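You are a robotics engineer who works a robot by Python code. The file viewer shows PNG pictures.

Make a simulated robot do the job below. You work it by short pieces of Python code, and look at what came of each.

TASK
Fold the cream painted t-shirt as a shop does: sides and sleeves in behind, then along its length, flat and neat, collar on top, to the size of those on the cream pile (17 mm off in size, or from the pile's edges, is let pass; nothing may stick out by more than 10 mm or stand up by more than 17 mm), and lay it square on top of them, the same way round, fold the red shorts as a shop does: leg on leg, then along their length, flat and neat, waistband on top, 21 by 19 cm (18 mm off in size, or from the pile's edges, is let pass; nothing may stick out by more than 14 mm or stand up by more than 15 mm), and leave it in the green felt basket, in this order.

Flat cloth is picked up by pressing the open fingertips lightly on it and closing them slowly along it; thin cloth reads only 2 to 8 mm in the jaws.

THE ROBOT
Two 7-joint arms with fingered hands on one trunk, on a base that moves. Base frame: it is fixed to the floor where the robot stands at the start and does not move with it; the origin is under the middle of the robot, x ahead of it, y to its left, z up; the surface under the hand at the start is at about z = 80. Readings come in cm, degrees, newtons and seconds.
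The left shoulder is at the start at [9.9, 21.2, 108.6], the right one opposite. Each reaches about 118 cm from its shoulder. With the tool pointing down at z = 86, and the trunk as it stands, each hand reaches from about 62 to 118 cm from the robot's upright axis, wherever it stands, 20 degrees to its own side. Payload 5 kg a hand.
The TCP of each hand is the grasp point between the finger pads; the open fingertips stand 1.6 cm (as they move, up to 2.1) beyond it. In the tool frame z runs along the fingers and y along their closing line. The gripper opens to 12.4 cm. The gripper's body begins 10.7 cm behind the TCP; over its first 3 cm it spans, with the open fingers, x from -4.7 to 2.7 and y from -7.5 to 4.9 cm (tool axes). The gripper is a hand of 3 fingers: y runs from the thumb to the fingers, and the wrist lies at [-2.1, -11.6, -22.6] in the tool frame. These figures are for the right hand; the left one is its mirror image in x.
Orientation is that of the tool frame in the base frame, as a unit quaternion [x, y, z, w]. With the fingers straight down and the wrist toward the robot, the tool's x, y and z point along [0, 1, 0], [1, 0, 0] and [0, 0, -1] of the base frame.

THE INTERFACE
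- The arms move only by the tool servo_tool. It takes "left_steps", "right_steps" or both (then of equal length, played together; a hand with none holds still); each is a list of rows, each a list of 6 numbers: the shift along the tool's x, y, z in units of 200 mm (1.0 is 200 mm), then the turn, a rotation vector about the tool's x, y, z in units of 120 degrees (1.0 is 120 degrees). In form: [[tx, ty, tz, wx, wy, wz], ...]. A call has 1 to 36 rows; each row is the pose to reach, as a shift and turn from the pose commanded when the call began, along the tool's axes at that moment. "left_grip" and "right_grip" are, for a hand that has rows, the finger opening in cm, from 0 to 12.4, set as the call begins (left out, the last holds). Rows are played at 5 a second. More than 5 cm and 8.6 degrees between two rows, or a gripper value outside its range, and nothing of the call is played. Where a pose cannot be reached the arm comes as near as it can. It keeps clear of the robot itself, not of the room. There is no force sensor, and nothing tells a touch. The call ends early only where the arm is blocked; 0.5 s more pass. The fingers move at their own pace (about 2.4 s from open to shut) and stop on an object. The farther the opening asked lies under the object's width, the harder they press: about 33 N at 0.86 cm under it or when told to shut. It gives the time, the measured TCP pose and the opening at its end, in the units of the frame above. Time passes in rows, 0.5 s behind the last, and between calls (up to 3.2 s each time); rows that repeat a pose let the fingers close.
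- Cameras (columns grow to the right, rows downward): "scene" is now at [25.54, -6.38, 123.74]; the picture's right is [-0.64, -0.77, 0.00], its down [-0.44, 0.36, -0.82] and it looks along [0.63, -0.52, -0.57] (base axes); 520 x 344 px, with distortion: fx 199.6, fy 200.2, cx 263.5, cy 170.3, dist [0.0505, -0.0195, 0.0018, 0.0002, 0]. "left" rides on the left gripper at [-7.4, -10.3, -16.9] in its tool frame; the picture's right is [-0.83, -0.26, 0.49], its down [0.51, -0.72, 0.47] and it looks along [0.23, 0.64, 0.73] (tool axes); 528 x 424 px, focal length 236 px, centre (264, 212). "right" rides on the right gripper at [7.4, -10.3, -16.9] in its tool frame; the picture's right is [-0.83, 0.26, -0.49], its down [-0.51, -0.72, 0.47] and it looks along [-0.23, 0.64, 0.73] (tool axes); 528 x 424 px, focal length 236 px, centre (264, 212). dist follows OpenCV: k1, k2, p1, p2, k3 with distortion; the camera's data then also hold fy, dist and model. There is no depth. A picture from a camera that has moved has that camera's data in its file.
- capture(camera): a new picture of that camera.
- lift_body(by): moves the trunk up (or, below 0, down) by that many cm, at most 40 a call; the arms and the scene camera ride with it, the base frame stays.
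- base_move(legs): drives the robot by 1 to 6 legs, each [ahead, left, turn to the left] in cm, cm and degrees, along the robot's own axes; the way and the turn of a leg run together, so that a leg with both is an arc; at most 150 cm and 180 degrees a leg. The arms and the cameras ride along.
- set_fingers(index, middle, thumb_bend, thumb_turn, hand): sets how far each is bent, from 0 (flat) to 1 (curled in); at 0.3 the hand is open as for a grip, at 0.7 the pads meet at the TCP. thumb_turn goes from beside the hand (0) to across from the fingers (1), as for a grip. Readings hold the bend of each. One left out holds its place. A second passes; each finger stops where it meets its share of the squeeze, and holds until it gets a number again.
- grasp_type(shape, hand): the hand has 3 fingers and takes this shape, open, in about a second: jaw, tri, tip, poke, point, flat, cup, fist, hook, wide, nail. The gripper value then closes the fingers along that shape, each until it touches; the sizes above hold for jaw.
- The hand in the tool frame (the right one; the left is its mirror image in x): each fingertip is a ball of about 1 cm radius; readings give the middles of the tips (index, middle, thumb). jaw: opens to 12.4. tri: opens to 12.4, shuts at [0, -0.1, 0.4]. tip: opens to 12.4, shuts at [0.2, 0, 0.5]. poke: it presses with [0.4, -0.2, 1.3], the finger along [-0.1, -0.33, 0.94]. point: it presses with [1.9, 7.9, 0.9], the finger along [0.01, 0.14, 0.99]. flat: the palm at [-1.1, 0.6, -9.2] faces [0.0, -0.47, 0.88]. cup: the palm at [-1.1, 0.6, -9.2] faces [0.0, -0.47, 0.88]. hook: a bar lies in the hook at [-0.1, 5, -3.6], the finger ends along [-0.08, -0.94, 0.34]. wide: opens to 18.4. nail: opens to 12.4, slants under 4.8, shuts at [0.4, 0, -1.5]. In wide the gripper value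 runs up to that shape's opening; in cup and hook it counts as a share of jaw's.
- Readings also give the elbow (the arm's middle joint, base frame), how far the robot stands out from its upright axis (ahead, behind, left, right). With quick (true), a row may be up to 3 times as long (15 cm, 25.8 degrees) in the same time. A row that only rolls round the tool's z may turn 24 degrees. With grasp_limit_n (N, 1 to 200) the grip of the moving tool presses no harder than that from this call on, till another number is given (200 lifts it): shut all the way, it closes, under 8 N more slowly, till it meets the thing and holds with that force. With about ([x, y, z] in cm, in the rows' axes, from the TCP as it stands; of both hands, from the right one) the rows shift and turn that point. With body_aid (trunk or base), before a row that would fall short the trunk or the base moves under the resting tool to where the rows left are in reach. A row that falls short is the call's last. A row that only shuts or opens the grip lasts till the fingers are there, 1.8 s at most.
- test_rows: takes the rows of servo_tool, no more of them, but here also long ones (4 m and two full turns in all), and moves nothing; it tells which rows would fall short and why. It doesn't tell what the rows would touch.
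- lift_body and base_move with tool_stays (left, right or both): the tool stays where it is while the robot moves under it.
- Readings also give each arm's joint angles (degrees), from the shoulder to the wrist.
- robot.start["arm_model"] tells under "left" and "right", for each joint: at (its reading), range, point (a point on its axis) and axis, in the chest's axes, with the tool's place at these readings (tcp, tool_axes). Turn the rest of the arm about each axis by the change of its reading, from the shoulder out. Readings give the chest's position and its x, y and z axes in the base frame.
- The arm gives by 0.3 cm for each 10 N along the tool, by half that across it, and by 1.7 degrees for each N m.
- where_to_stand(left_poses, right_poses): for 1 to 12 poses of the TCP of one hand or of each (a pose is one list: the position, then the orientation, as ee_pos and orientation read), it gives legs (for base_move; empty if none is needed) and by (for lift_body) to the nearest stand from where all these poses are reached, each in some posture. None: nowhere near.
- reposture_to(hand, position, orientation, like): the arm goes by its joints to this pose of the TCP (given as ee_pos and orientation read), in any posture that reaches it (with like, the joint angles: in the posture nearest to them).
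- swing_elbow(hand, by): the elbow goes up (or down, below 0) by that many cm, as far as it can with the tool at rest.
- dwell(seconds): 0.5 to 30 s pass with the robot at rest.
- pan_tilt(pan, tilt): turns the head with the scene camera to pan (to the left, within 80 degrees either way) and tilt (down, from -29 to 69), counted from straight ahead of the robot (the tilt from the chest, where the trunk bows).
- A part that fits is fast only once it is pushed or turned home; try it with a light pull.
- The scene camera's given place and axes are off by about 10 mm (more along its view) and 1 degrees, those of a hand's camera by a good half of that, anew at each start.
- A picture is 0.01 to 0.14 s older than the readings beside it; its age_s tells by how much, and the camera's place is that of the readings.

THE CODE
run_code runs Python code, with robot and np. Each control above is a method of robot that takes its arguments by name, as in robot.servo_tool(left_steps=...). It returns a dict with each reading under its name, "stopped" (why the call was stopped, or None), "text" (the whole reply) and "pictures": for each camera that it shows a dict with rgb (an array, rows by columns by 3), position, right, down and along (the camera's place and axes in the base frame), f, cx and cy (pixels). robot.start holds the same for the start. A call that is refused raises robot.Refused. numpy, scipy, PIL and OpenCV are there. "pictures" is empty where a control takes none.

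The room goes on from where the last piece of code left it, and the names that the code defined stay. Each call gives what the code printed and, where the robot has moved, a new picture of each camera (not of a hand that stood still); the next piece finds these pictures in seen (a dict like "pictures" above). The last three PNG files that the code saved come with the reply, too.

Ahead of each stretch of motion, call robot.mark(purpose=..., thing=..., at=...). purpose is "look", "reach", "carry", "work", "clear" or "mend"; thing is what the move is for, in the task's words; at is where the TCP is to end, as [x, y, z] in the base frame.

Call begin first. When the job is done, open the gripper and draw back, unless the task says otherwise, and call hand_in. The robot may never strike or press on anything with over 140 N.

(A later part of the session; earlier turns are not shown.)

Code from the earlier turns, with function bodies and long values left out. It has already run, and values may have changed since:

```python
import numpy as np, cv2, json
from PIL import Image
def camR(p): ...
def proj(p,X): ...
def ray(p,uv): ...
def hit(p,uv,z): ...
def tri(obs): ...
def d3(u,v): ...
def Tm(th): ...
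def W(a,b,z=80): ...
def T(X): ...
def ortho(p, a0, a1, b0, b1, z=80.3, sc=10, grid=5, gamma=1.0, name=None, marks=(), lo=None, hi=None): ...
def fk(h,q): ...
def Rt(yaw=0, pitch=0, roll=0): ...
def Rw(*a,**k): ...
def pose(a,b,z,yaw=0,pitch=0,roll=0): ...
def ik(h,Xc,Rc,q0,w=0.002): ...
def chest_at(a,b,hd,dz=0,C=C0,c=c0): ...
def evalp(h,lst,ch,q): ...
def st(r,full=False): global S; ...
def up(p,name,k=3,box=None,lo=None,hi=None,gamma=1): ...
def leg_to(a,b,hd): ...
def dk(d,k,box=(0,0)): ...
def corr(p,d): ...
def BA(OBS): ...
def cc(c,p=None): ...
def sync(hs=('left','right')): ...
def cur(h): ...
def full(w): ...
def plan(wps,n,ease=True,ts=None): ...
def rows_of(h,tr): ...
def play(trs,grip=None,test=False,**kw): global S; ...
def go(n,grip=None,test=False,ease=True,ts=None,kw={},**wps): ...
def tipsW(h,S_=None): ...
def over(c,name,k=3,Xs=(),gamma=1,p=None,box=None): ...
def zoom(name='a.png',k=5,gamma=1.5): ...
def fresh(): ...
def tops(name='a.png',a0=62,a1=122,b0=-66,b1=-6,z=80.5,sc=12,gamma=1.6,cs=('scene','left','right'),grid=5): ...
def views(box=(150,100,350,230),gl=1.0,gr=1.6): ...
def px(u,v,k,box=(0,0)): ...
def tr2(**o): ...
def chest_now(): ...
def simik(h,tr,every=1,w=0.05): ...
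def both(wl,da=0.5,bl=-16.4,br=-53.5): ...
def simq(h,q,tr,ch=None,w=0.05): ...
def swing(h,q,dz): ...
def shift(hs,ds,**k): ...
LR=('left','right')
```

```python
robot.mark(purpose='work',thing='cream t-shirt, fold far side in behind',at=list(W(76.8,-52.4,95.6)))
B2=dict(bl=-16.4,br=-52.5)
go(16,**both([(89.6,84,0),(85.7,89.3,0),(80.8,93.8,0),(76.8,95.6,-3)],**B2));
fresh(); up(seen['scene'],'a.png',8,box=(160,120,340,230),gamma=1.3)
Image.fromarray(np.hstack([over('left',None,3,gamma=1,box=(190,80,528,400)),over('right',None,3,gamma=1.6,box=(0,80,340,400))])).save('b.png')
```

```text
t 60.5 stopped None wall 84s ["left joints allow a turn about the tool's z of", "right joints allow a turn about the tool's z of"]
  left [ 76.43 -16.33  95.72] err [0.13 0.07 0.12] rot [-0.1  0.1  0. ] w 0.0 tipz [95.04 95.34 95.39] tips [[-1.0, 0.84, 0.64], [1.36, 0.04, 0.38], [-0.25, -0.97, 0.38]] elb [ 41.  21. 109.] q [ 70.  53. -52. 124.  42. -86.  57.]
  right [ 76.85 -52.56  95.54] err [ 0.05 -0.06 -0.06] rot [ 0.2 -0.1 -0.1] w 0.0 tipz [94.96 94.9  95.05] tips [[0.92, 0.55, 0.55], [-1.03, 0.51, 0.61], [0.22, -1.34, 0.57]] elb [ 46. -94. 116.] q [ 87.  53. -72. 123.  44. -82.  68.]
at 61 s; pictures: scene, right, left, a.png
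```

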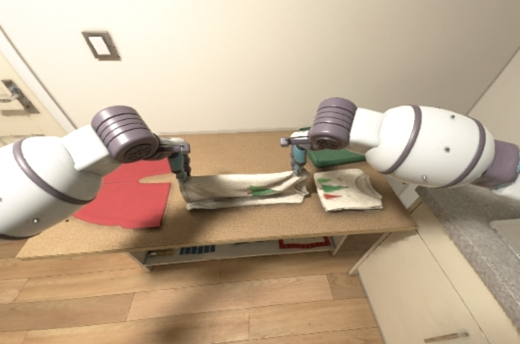

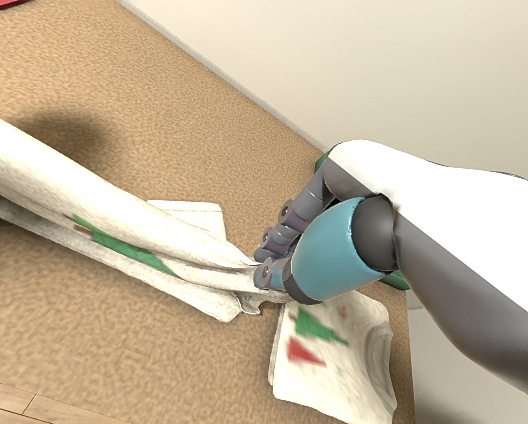

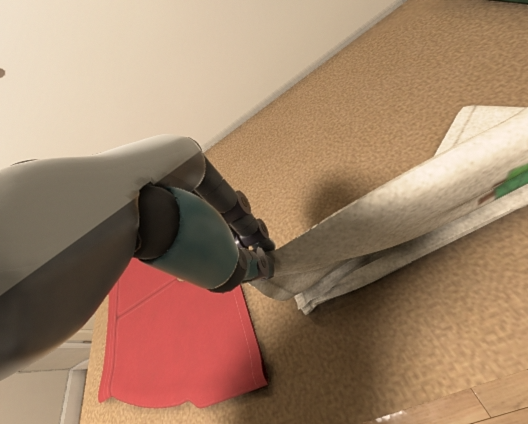

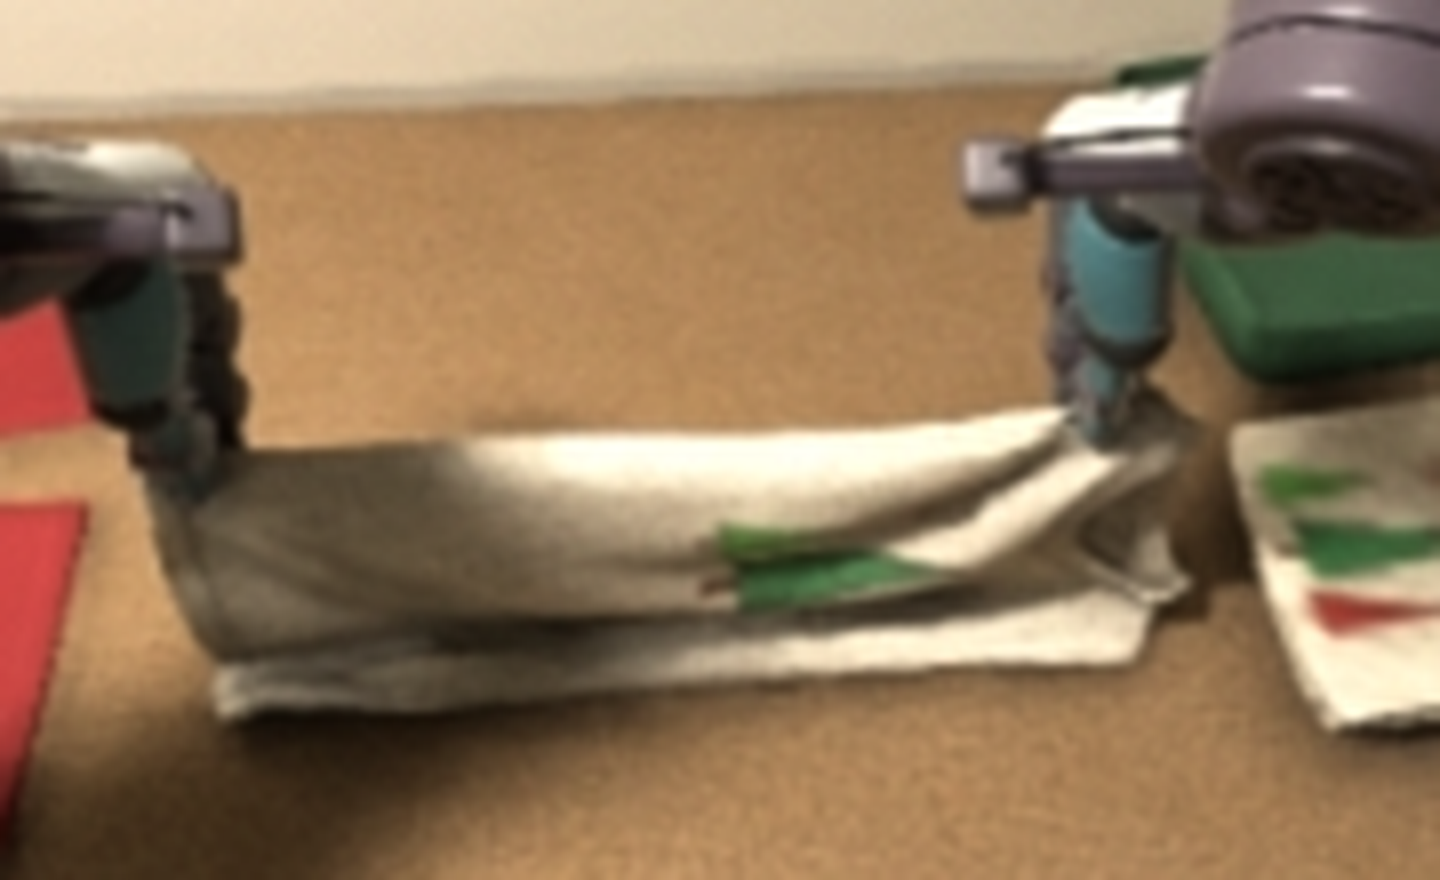

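```python
over('left','a.png',5,gamma=1,box=(220,80,528,340)); over('right','b.png',5,gamma=2.2,box=(0,110,340,340));
print('sleeve corner',tr2(left=(462,105),right=(219,204)))
for uv in [(148,202),(219,204),(225,240)]: print(T(hit(cc('right'),uv,80.5)).round(1))
print([T(hit(cc('right'),uv,81)).round(1) for uv in [(0,219),(100,263),(228,322)]],[T(hit(cc('left'),uv,81)).round(1) for uv in [(305,315),(400,268),(527,206)]])
```

```text
sleeve corner (array([ 89.9, -47.3,  80.2]), [[0.6, 0.7], [0.3, -0.7]])
[ 83.7 -38.4  80.5]
[ 89.5 -47.2  80.5]
[ 84.3 -50.7  80.5]
[array([ 73.7, -28.2,  81. ]), array([ 73.8, -38.6,  81. ]), array([ 73.8, -55.6,  81. ])] [array([ 73.7, -14.2,  81. ]), array([ 73.8, -27.3,  81. ]), array([ 74. , -41.3,  81. ])]
at 61 s; pictures: a.png, b.png
```

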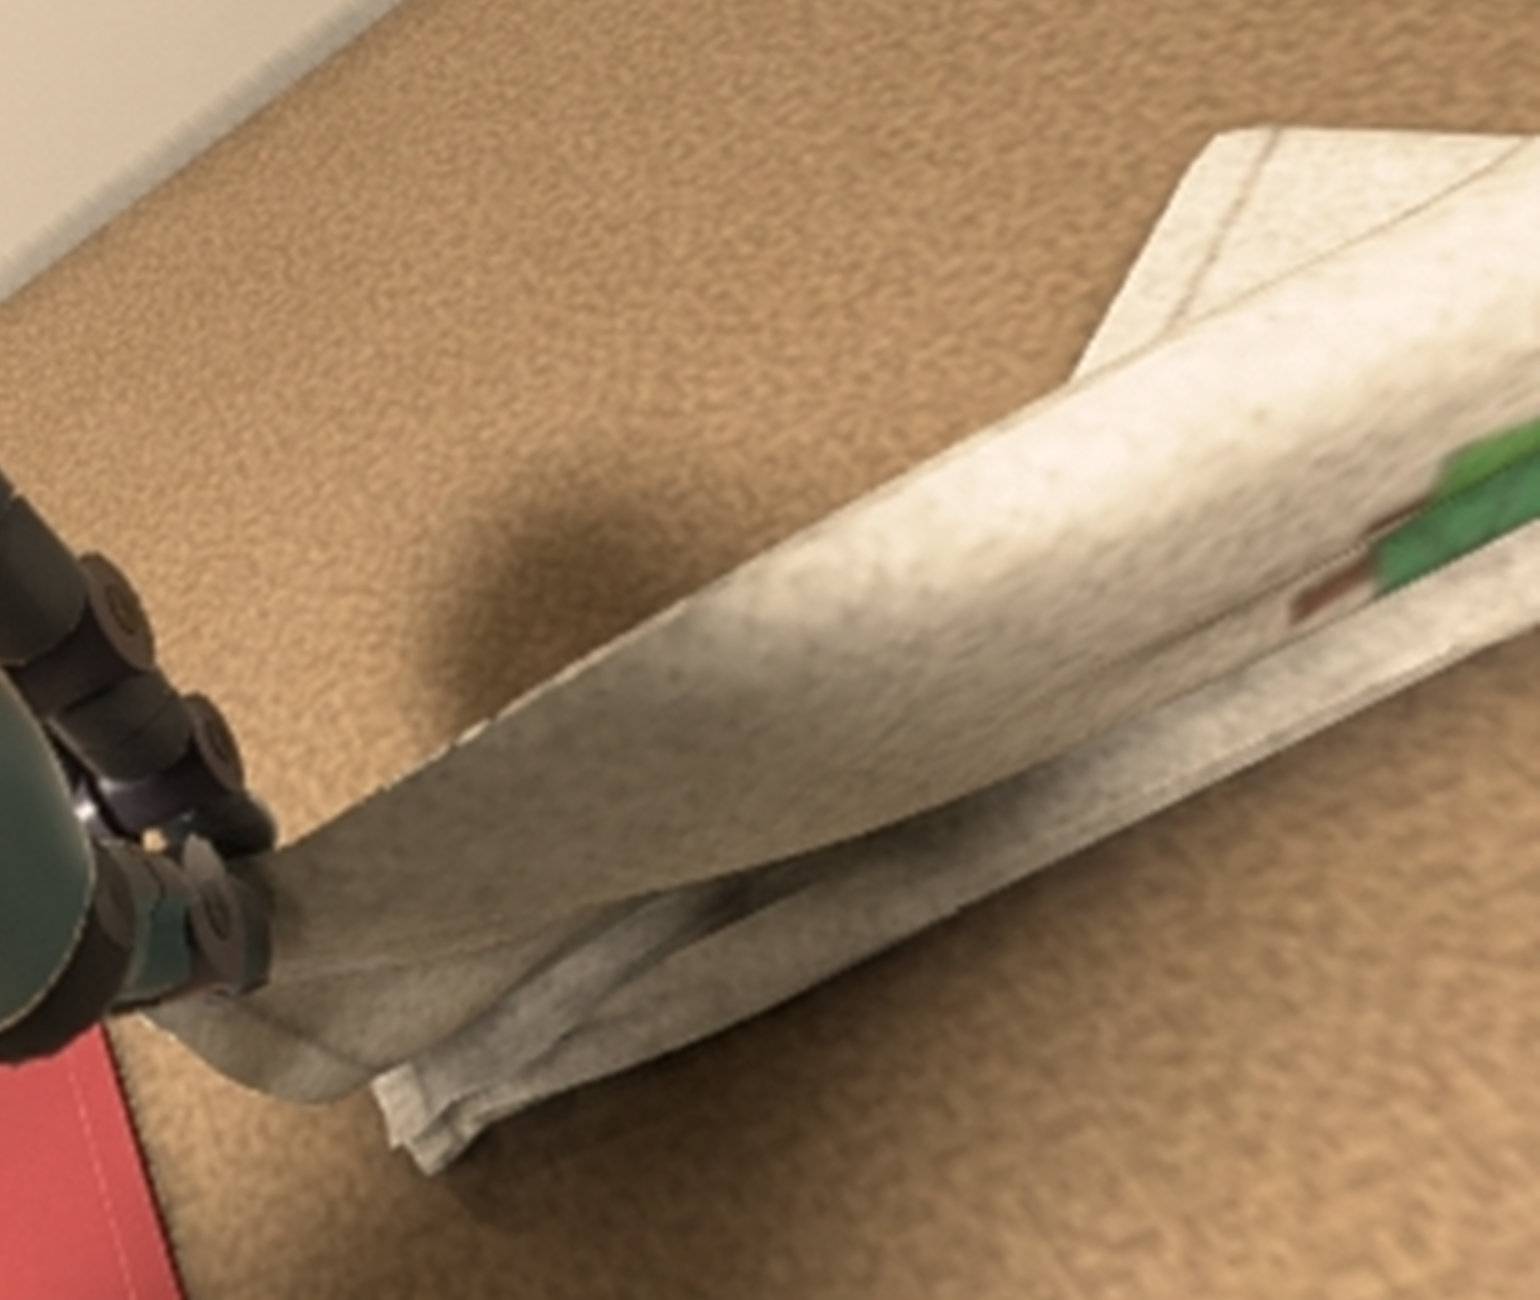

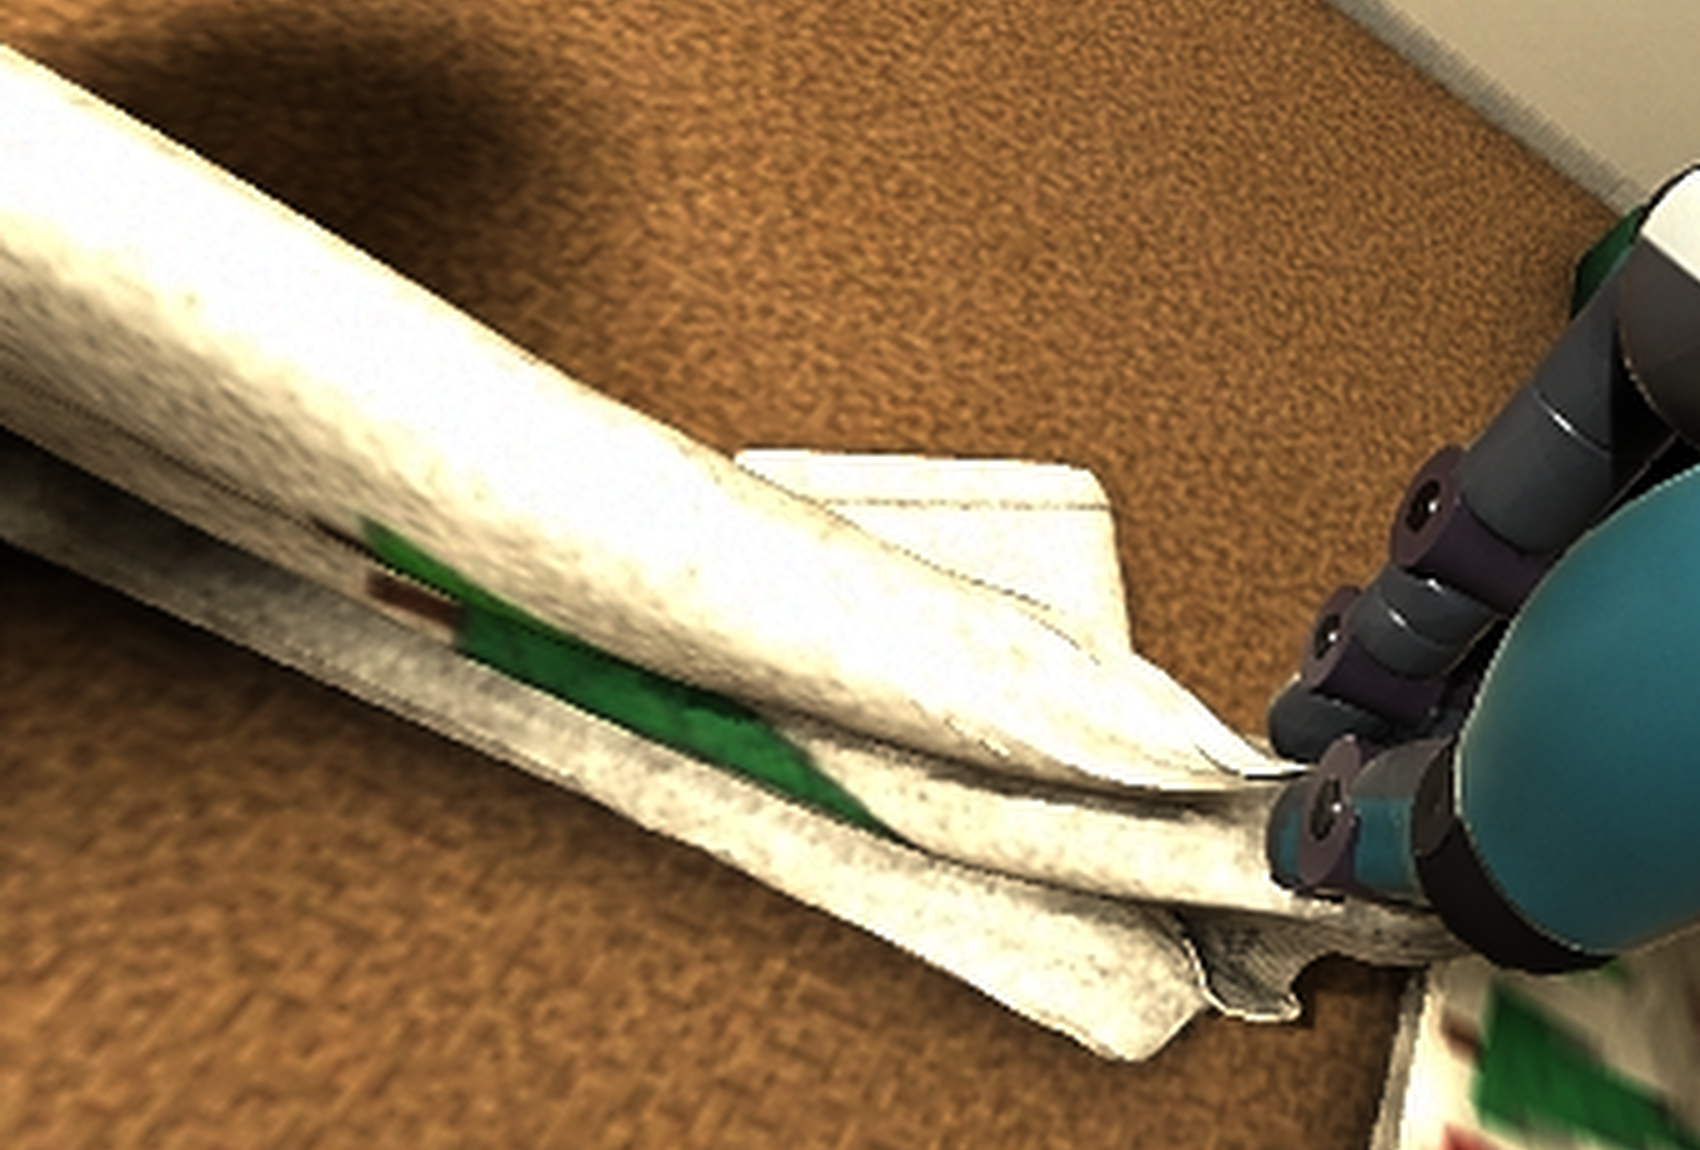

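```python
B2=dict(bl=-16.1,br=-52.8)
trs=plan(both([(77.3,96.7,-24)],**B2),7)
simik('right',trs['right'],6); simik('left',trs['left'],6)
play(trs);
fresh(); up(seen['scene'],'a.png',8,box=(160,120,340,230),gamma=1.3)
Image.fromarray(np.hstack([over('left',None,3,gamma=1,box=(190,40,528,360)),over('right',None,3,gamma=2,box=(0,40,340,360))])).save('b.png')
```

```text
right [ 76.8 -52.5  95.7   0.   -4.    0. ] [ 87.  53. -72. 122.  45. -82.  68.] err 0.0 marg 22 elb [ 46. -94. 116.] wr [ 67. -55. 119.]
right [ 77.3 -52.8  96.7   0.  -24.    0. ] [ 92.  47. -71. 109.  66. -91.  58.] err 0.0 marg 24 elb [ 50. -91. 117.] wr [ 76. -55. 122.]
left [ 76.3 -16.4  95.7   0.   -4.   -0. ] [ 70.  53. -52. 123.  43. -86.  56.] err 0.0 marg 21 elb [ 41.  21. 109.] wr [ 66. -14. 119.]
left [ 76.8 -16.1  96.7   0.  -24.    0. ] [ 78.  47. -52. 110.  61. -99.  50.] err 0.0 marg 16 elb [ 46.  17. 110.] wr [ 75. -14. 122.]
t 65.7 stopped None wall 101s ["left joints allow a turn about the tool's z of", "right joints allow a turn about the tool's z of"]
  left [ 76.79 -15.98  96.74] err [-0.01  0.12  0.04] rot [ 0.1  0.1 -0.1] w 0.0 tipz [95.81 96.38 96.79] tips [[-1.0, 0.84, 0.64], [1.36, 0.04, 0.38], [-0.25, -0.97, 0.38]] elb [ 47.  17. 110.] q [ 77.  47. -52. 110.  60. -99.  49.]
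  right [ 77.37 -52.9   96.88] err [ 0.07 -0.1   0.18] rot [ 0.1 -0.1 -0.1] w 0.0 tipz [96.15 96.12 96.91] tips [[0.92, 0.55, 0.55], [-1.03, 0.51, 0.61], [0.22, -1.34, 0.57]] elb [ 50. -91. 117.] q [ 92.  47. -71. 109.  67. -91.  58.]
at 66 s; pictures: scene, right, left, a.png
```

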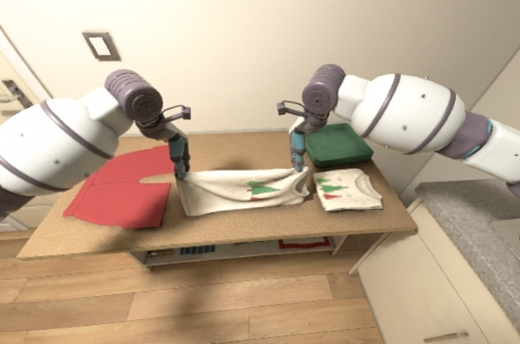

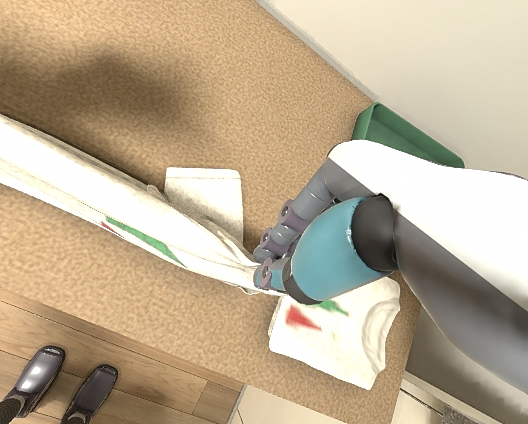

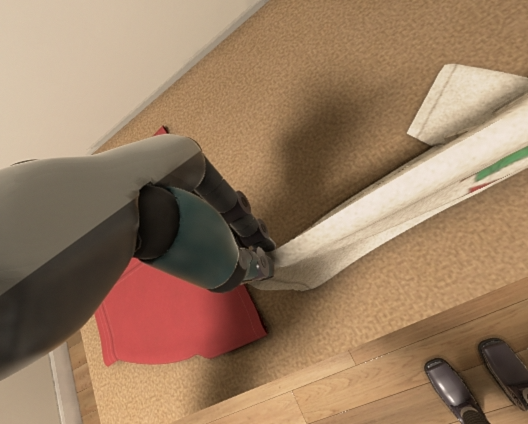

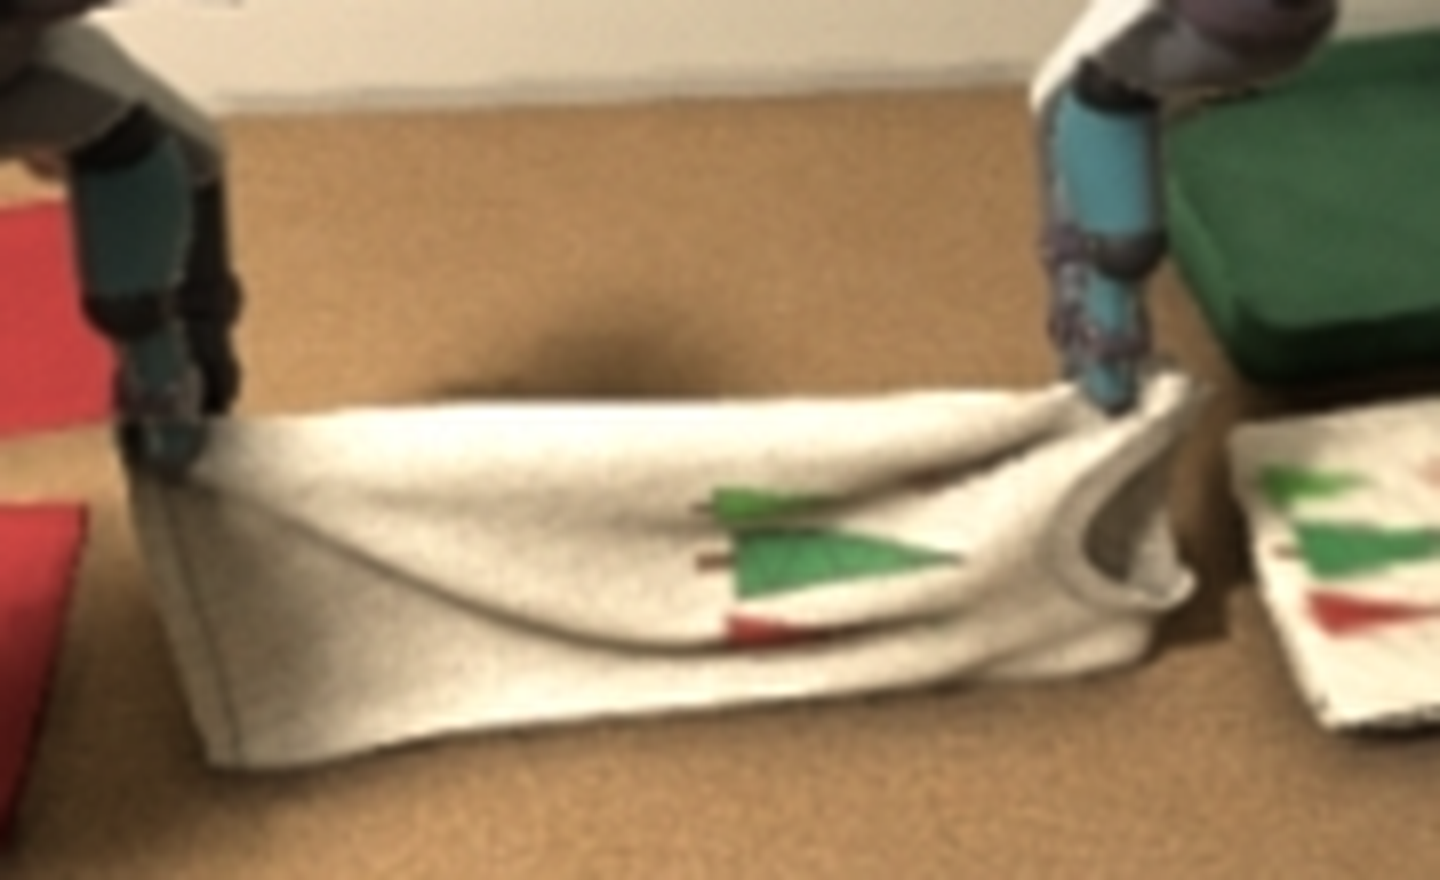

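```python
print('shoes',[T(hit(cc('right'),uv,3)).round(0) for uv in [(55,352),(108,372),(15,410),(75,420)]],[T(hit(cc('left'),uv,3)).round(0) for uv in [(435,365),(490,345)]])
print('hem near',tr2(scene=px(215,765,8,(160,120)),left=(303,291)))
print([T(hit(cc('scene'),px(u,v,8,(160,120)),80.5)).round(1) for u,v in [(215,765),(400,740),(700,710),(960,682),(1130,665)]])
over('left','a.png',5,gamma=1,box=(220,50,528,310)); over('right','b.png',6,gamma=2.5,box=(40,130,320,320));
```

```text
shoes [array([ 22., -27.,   3.]), array([ 21., -47.,   3.]), array([  2., -27.,   3.]), array([  4., -46.,   3.])] [array([ 21., -27.,   3.]), array([ 21., -46.,   3.])]
hem near (array([ 71.4, -14.4,  81.1]), [[-0.2, 0.0], [0.2, -0.2]])
[array([ 71.8, -14.2,  80.5]), array([ 72.4, -22.1,  80.5]), array([ 72.8, -35.4,  80.5]), array([ 73.4, -47.5,  80.5]), array([ 73.7, -55.5,  80.5])]
at 66 s; pictures: a.png, b.png
```

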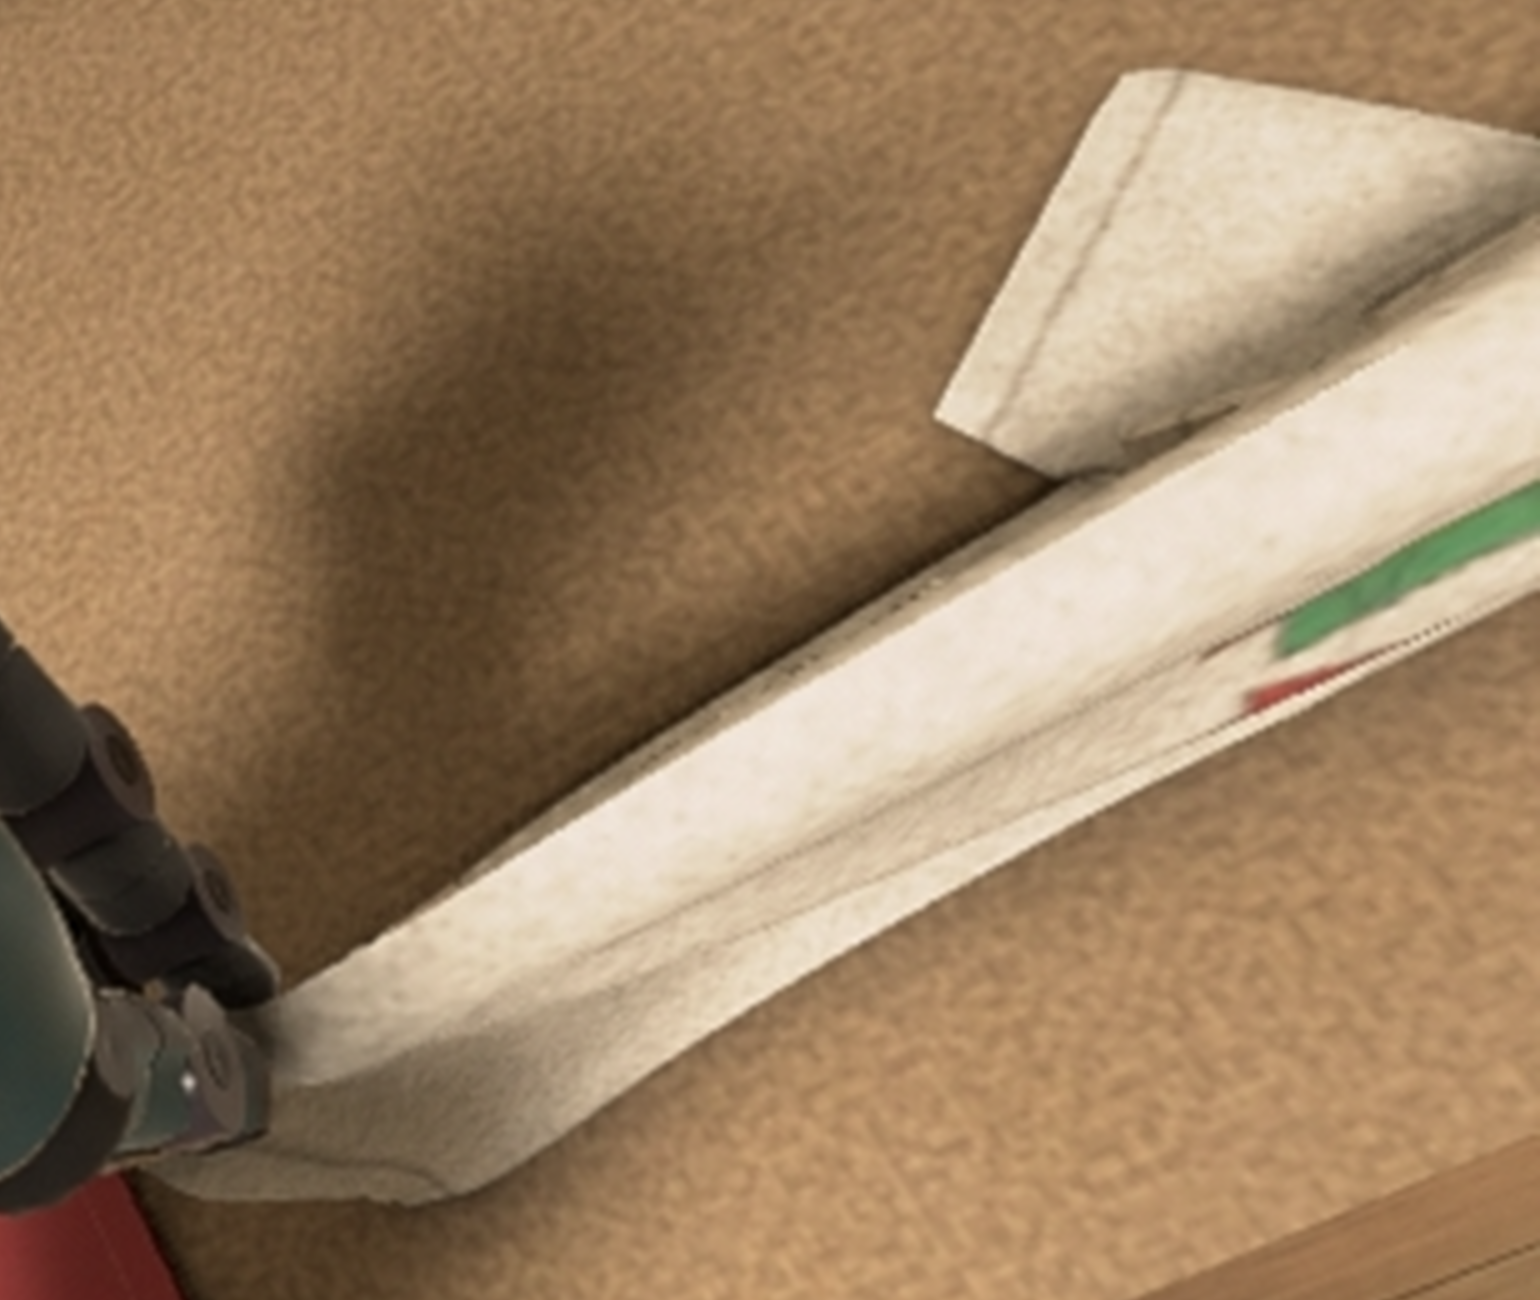

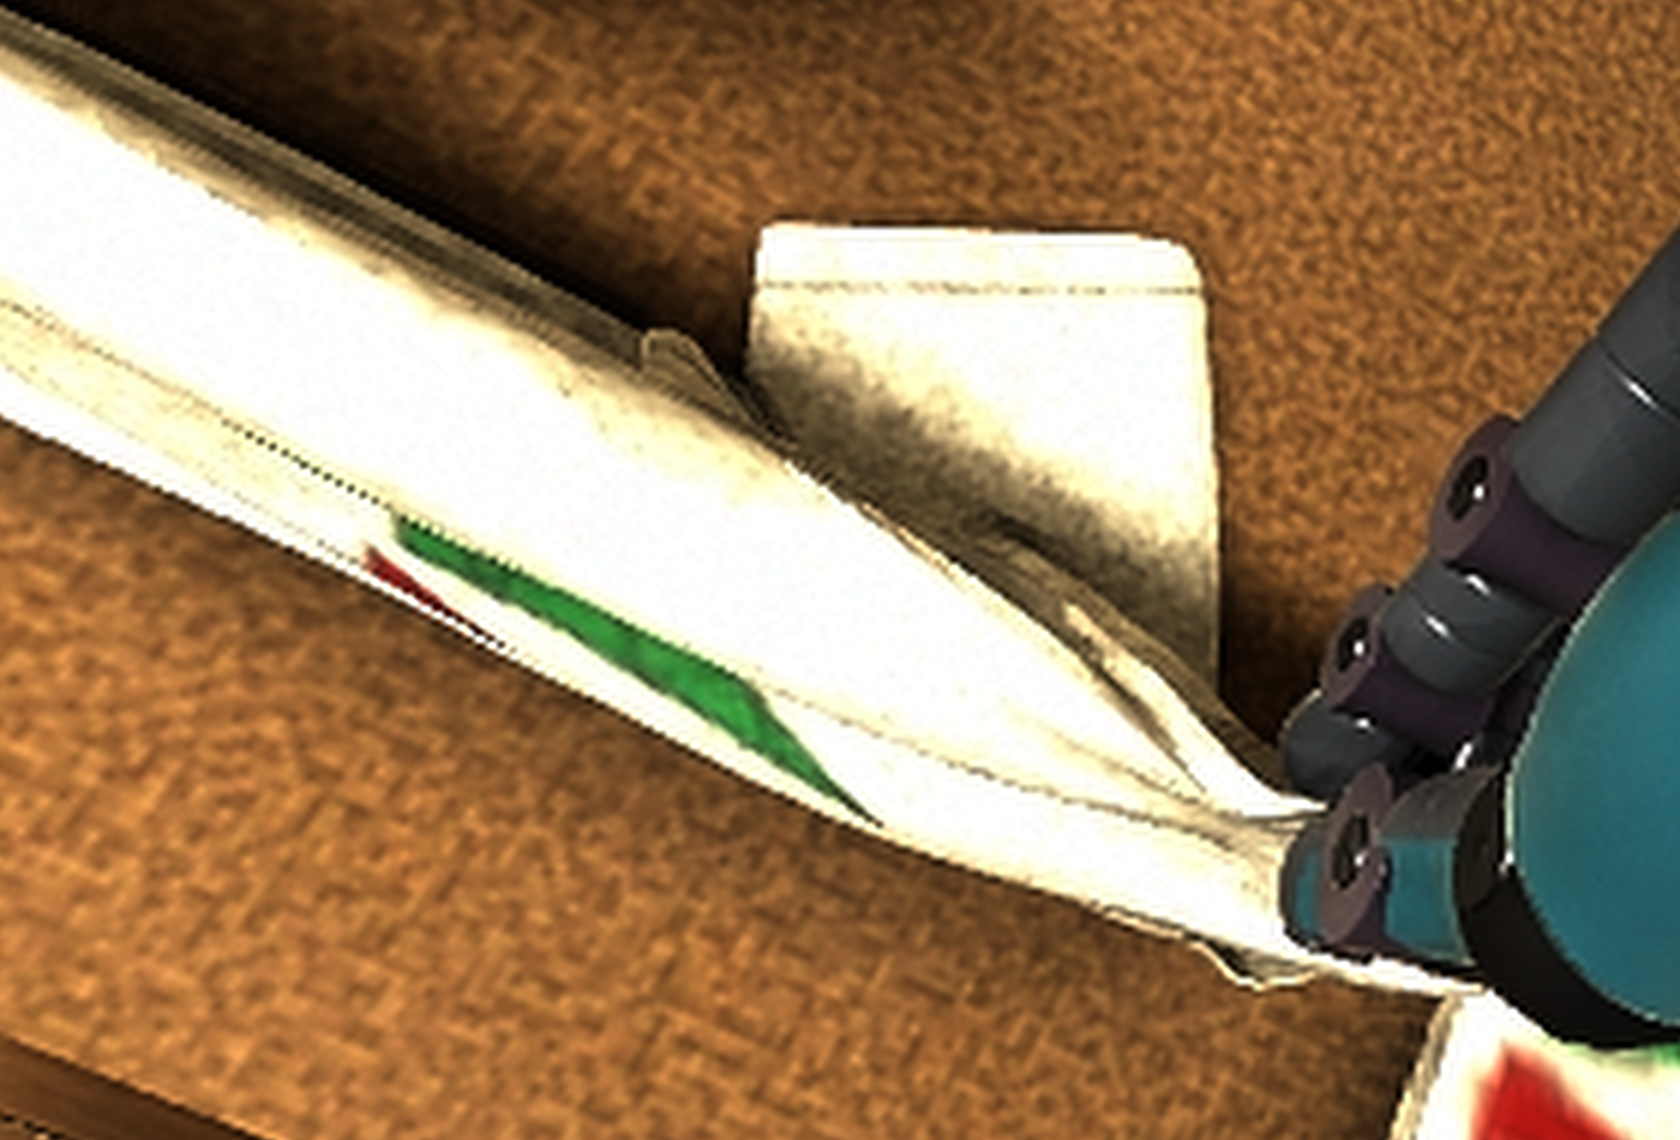

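```python
print('tip',tr2(right=px(985,520,6,(40,130)),left=px(1365,313,5,(220,50))))
print('low',tr2(right=px(660,330,6,(40,130)),left=px(1122,440,5,(220,50))))
print('near tip',tr2(right=px(1190,245,6,(40,130)),left=px(1130,72,5,(220,50))),tr2(right=px(762,227,6,(40,130)),left=px(935,415,5,(220,50))))
Image.fromarray(np.hstack([over('left',None,12,gamma=.9,box=(425,90,528,160)),cv2.resize(over('right',None,12,gamma=1.0,box=(135,175,255,265)),(1120,840))])).save('a.png')
```

```text
tip (array([ 80.1, -46.1,  81.9]), [[-0.0, 0.0], [-0.1, -0.1]])
low (array([ 79.6, -38.5,  85.7]), [[0.1, -0.1], [0.1, 0.1]])
near tip (array([ 89.4, -47. ,  80.5]), [[-0.2, 0.3], [-0.2, -0.3]]) (array([ 83.8, -38. ,  80.6]), [[0.1, -0.2], [0.1, 0.2]])
at 66 s; pictures: none, as the robot has not moved
```

```python
robot.mark(purpose='work',thing='cream t-shirt, fold far side in behind',at=list(W(93,-52.7,82.6)))
B2=dict(bl=-16.15,br=-52.75,da=0.7)
trs=plan(both([(75.5,95.7,-24),(75.6,95.2,-24),(79,94.9,-27),(83,93.4,-32),(86.3,90.4,-37),(88.4,87,-40)],**B2),20,ts=[.2,.27,.45,.63,.82,1])
simik('left',trs['left'],4)
play(trs);
fresh(); up(seen['scene'],'a.png',8,box=(160,120,340,230),gamma=1.5)
Image.fromarray(np.hstack([over('left',None,3,gamma=1,box=(190,40,528,400)),over('right',None,3,gamma=2,box=(0,40,340,400))])).save('b.png')
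```

```text
left [ 76.6 -16.1  96.7   0.  -24.    0. ] [ 77.  47. -52. 110.  60. -99.  50.] err 0.0 marg 16 elb [ 46.  17. 110.] wr [ 75. -14. 122.]
left [ 75.1 -16.1  96.1   0.  -24.    0. ] [ 76.  48. -52. 113.  60. -98.  51.] err 0.0 marg 17 elb [ 45.  18. 110.] wr [ 74. -14. 121.]
left [ 77.5 -16.2  95.    0.  -26.2   0. ] [ 77.  46. -53. 107.  61. -98.  48.] err 0.0 marg 17 elb [ 47.  17. 110.] wr [ 77. -14. 120.]
left [ 84.5 -16.2  91.7   0.  -35.2   0. ] [  82.   37.  -56.   87.   63. -100.   39.] err 0.0 marg 15 elb [ 52.  11. 110.] wr [ 88. -14. 117.]
left [ 87.2 -16.2  88.1   0.  -39.3   0. ] [ 83.  33. -58.  76.  64. -98.  34.] err 0.0 marg 17 elb [ 54.   8. 109.] wr [ 92. -14. 113.]
left [ 87.7 -16.2  87.    0.  -40.    0. ] [ 83.  32. -59.  73.  64. -98.  33.] err 0.0 marg 17 elb [ 54.   7. 109.] wr [ 93. -14. 112.]
t 71.3 stopped None wall 84s ["left joints allow a turn about the tool's z of", "right joints allow a turn about the tool's z of"]
  left [ 87.6  -16.2   87.14] err [-0.1  -0.05  0.14] rot [-0.2  0.  -0.2] w 0.0 tipz [86.24 86.73 87.47] tips [[-0.94, 0.65, 0.63], [1.35, 0.16, 0.4], [-0.25, -0.97, 0.38]] elb [ 54.   7. 108.] q [ 82.  32. -57.  73.  62. -99.  33.]
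  right [ 88.41 -52.84  87.09] err [ 0.01 -0.09  0.09] rot [-0.2 -0.1 -0. ] w 0.0 tipz [86.31 86.3  87.51] tips [[0.92, 0.55, 0.55], [-1.03, 0.51, 0.61], [0.22, -1.34, 0.57]] elb [ 57. -80. 114.] q [ 91.  31. -73.  72.  73. -91.  38.]
at 71 s; pictures: scene, right, left, a.png
```

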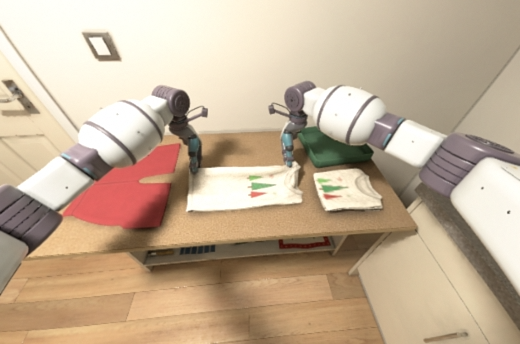

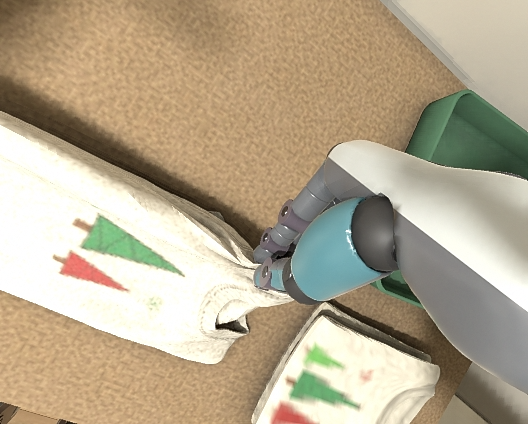

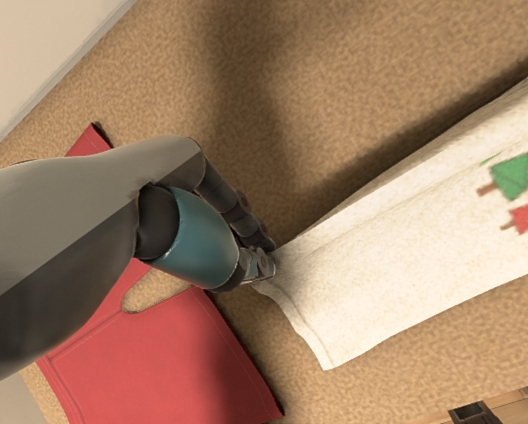

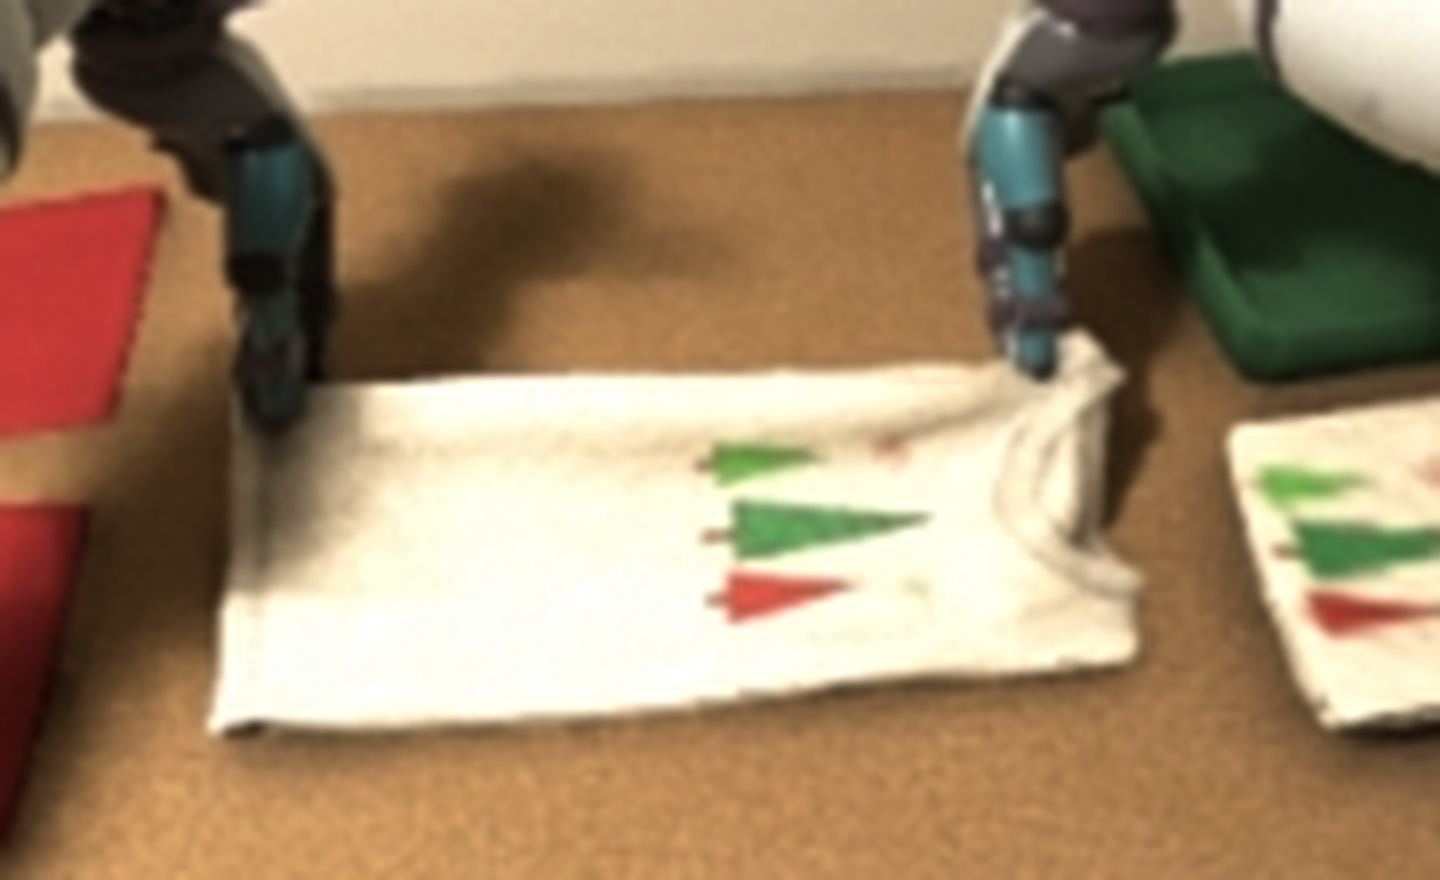

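```python
tops('a.png',a0=68,a1=100,b0=-62,b1=-10,z=81,sc=17,cs=('left','right'),gamma=1.6,grid=2)
ortho(cc('scene'),68,100,-62,-10,z=81,sc=24,gamma=2,grid=2,name='b.png');
```

```text
at 71 s; pictures: a.png, b.png
```

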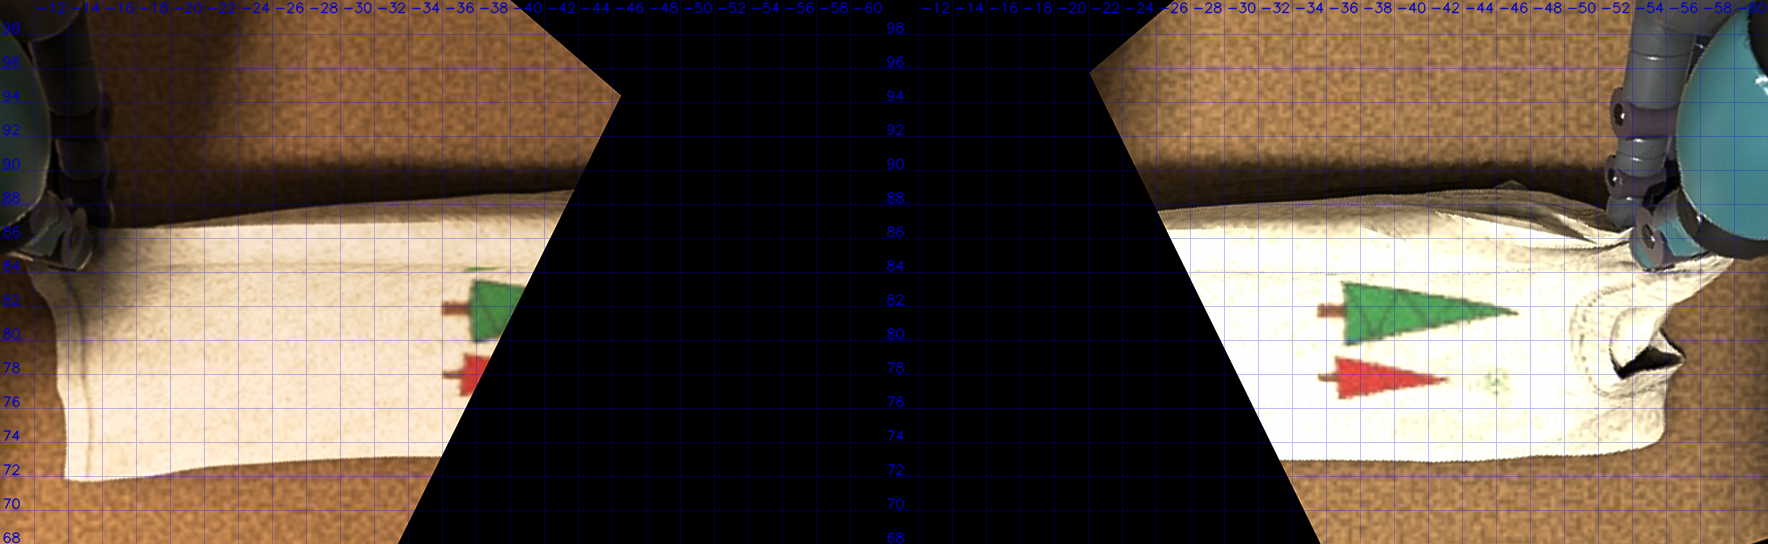

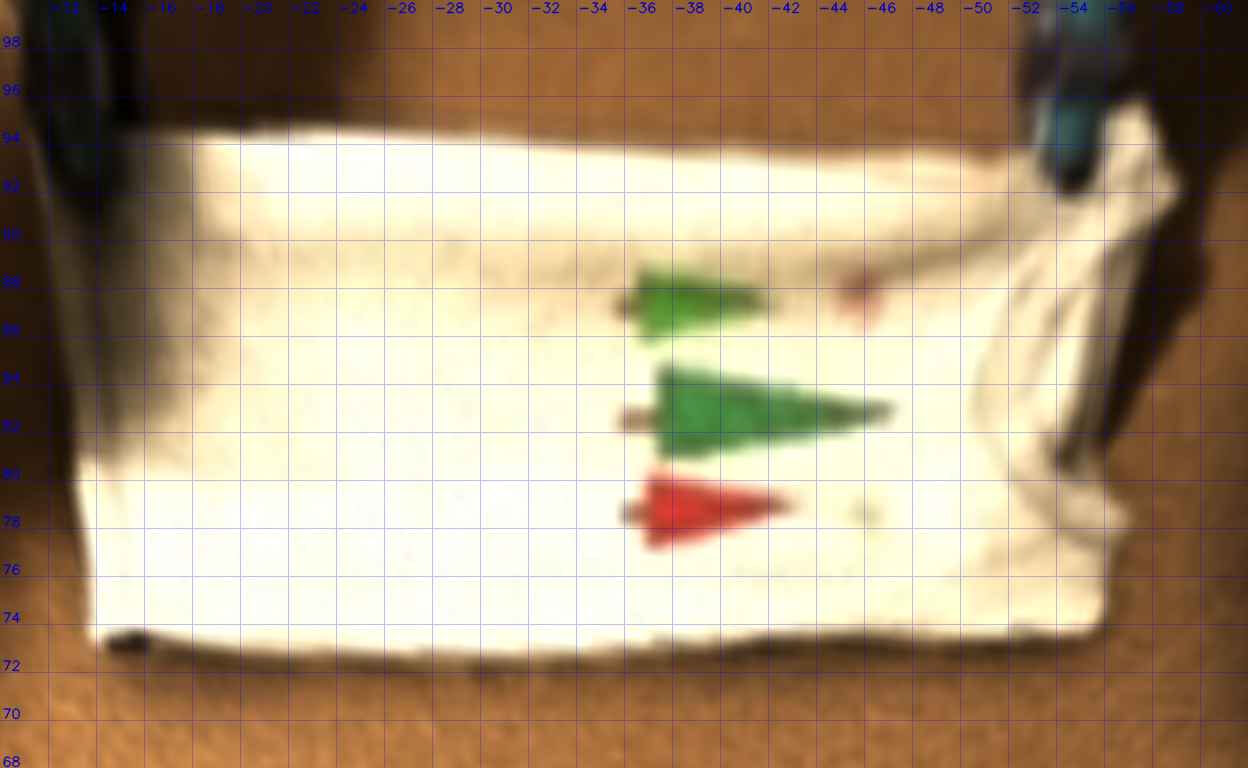

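```python
B2=dict(bl=-16.2,br=-52.7,da=0.7)
robot.mark(purpose='work',thing='cream t-shirt, fold far side in behind',at=list(W(91.6,-52.7,82.7)))
go(9,**both([(88.6,84.6,-42),(89.5,83.3,-43),(91.6,82.75,-43)],**B2));
def mp(z=81,a0=68,a1=98,b0=-62,b1=-10):
    tops('a.png',a0=a0,a1=a1,b0=b0,b1=b1,z=z,sc=17,cs=('left','right'),gamma=1.8,grid=2)
    ortho(cc('scene'),a0,a1,b0,b1,z=z,sc=24,gamma=2.5,grid=2,name='b.png');
fresh(); mp()
```

```text
t 73.7 stopped None wall 50s ["left joints allow a turn about the tool's z of", "right joints allow a turn about the tool's z of"]
  left [ 91.03 -16.12  82.83] err [0.13 0.08 0.08] rot [-0.1 -0.2 -0.1] w 0.0 tipz [81.93 82.43 83.21] tips [[-0.94, 0.65, 0.63], [1.35, 0.16, 0.4], [-0.25, -0.97, 0.38]] elb [ 57.   2. 109.] q [ 84.  26. -58.  59.  61. -96.  26.]
  right [ 91.6  -52.72  82.79] err [-0.   -0.02  0.04] rot [-0.   0.   0.2] w 0.0 tipz [82.01 82.   83.29] tips [[0.92, 0.55, 0.55], [-1.03, 0.51, 0.61], [0.22, -1.34, 0.57]] elb [ 59. -75. 113.] q [ 91.  25. -75.  57.  73. -89.  31.]
at 74 s; pictures: scene, right, left, a.png, b.png
```

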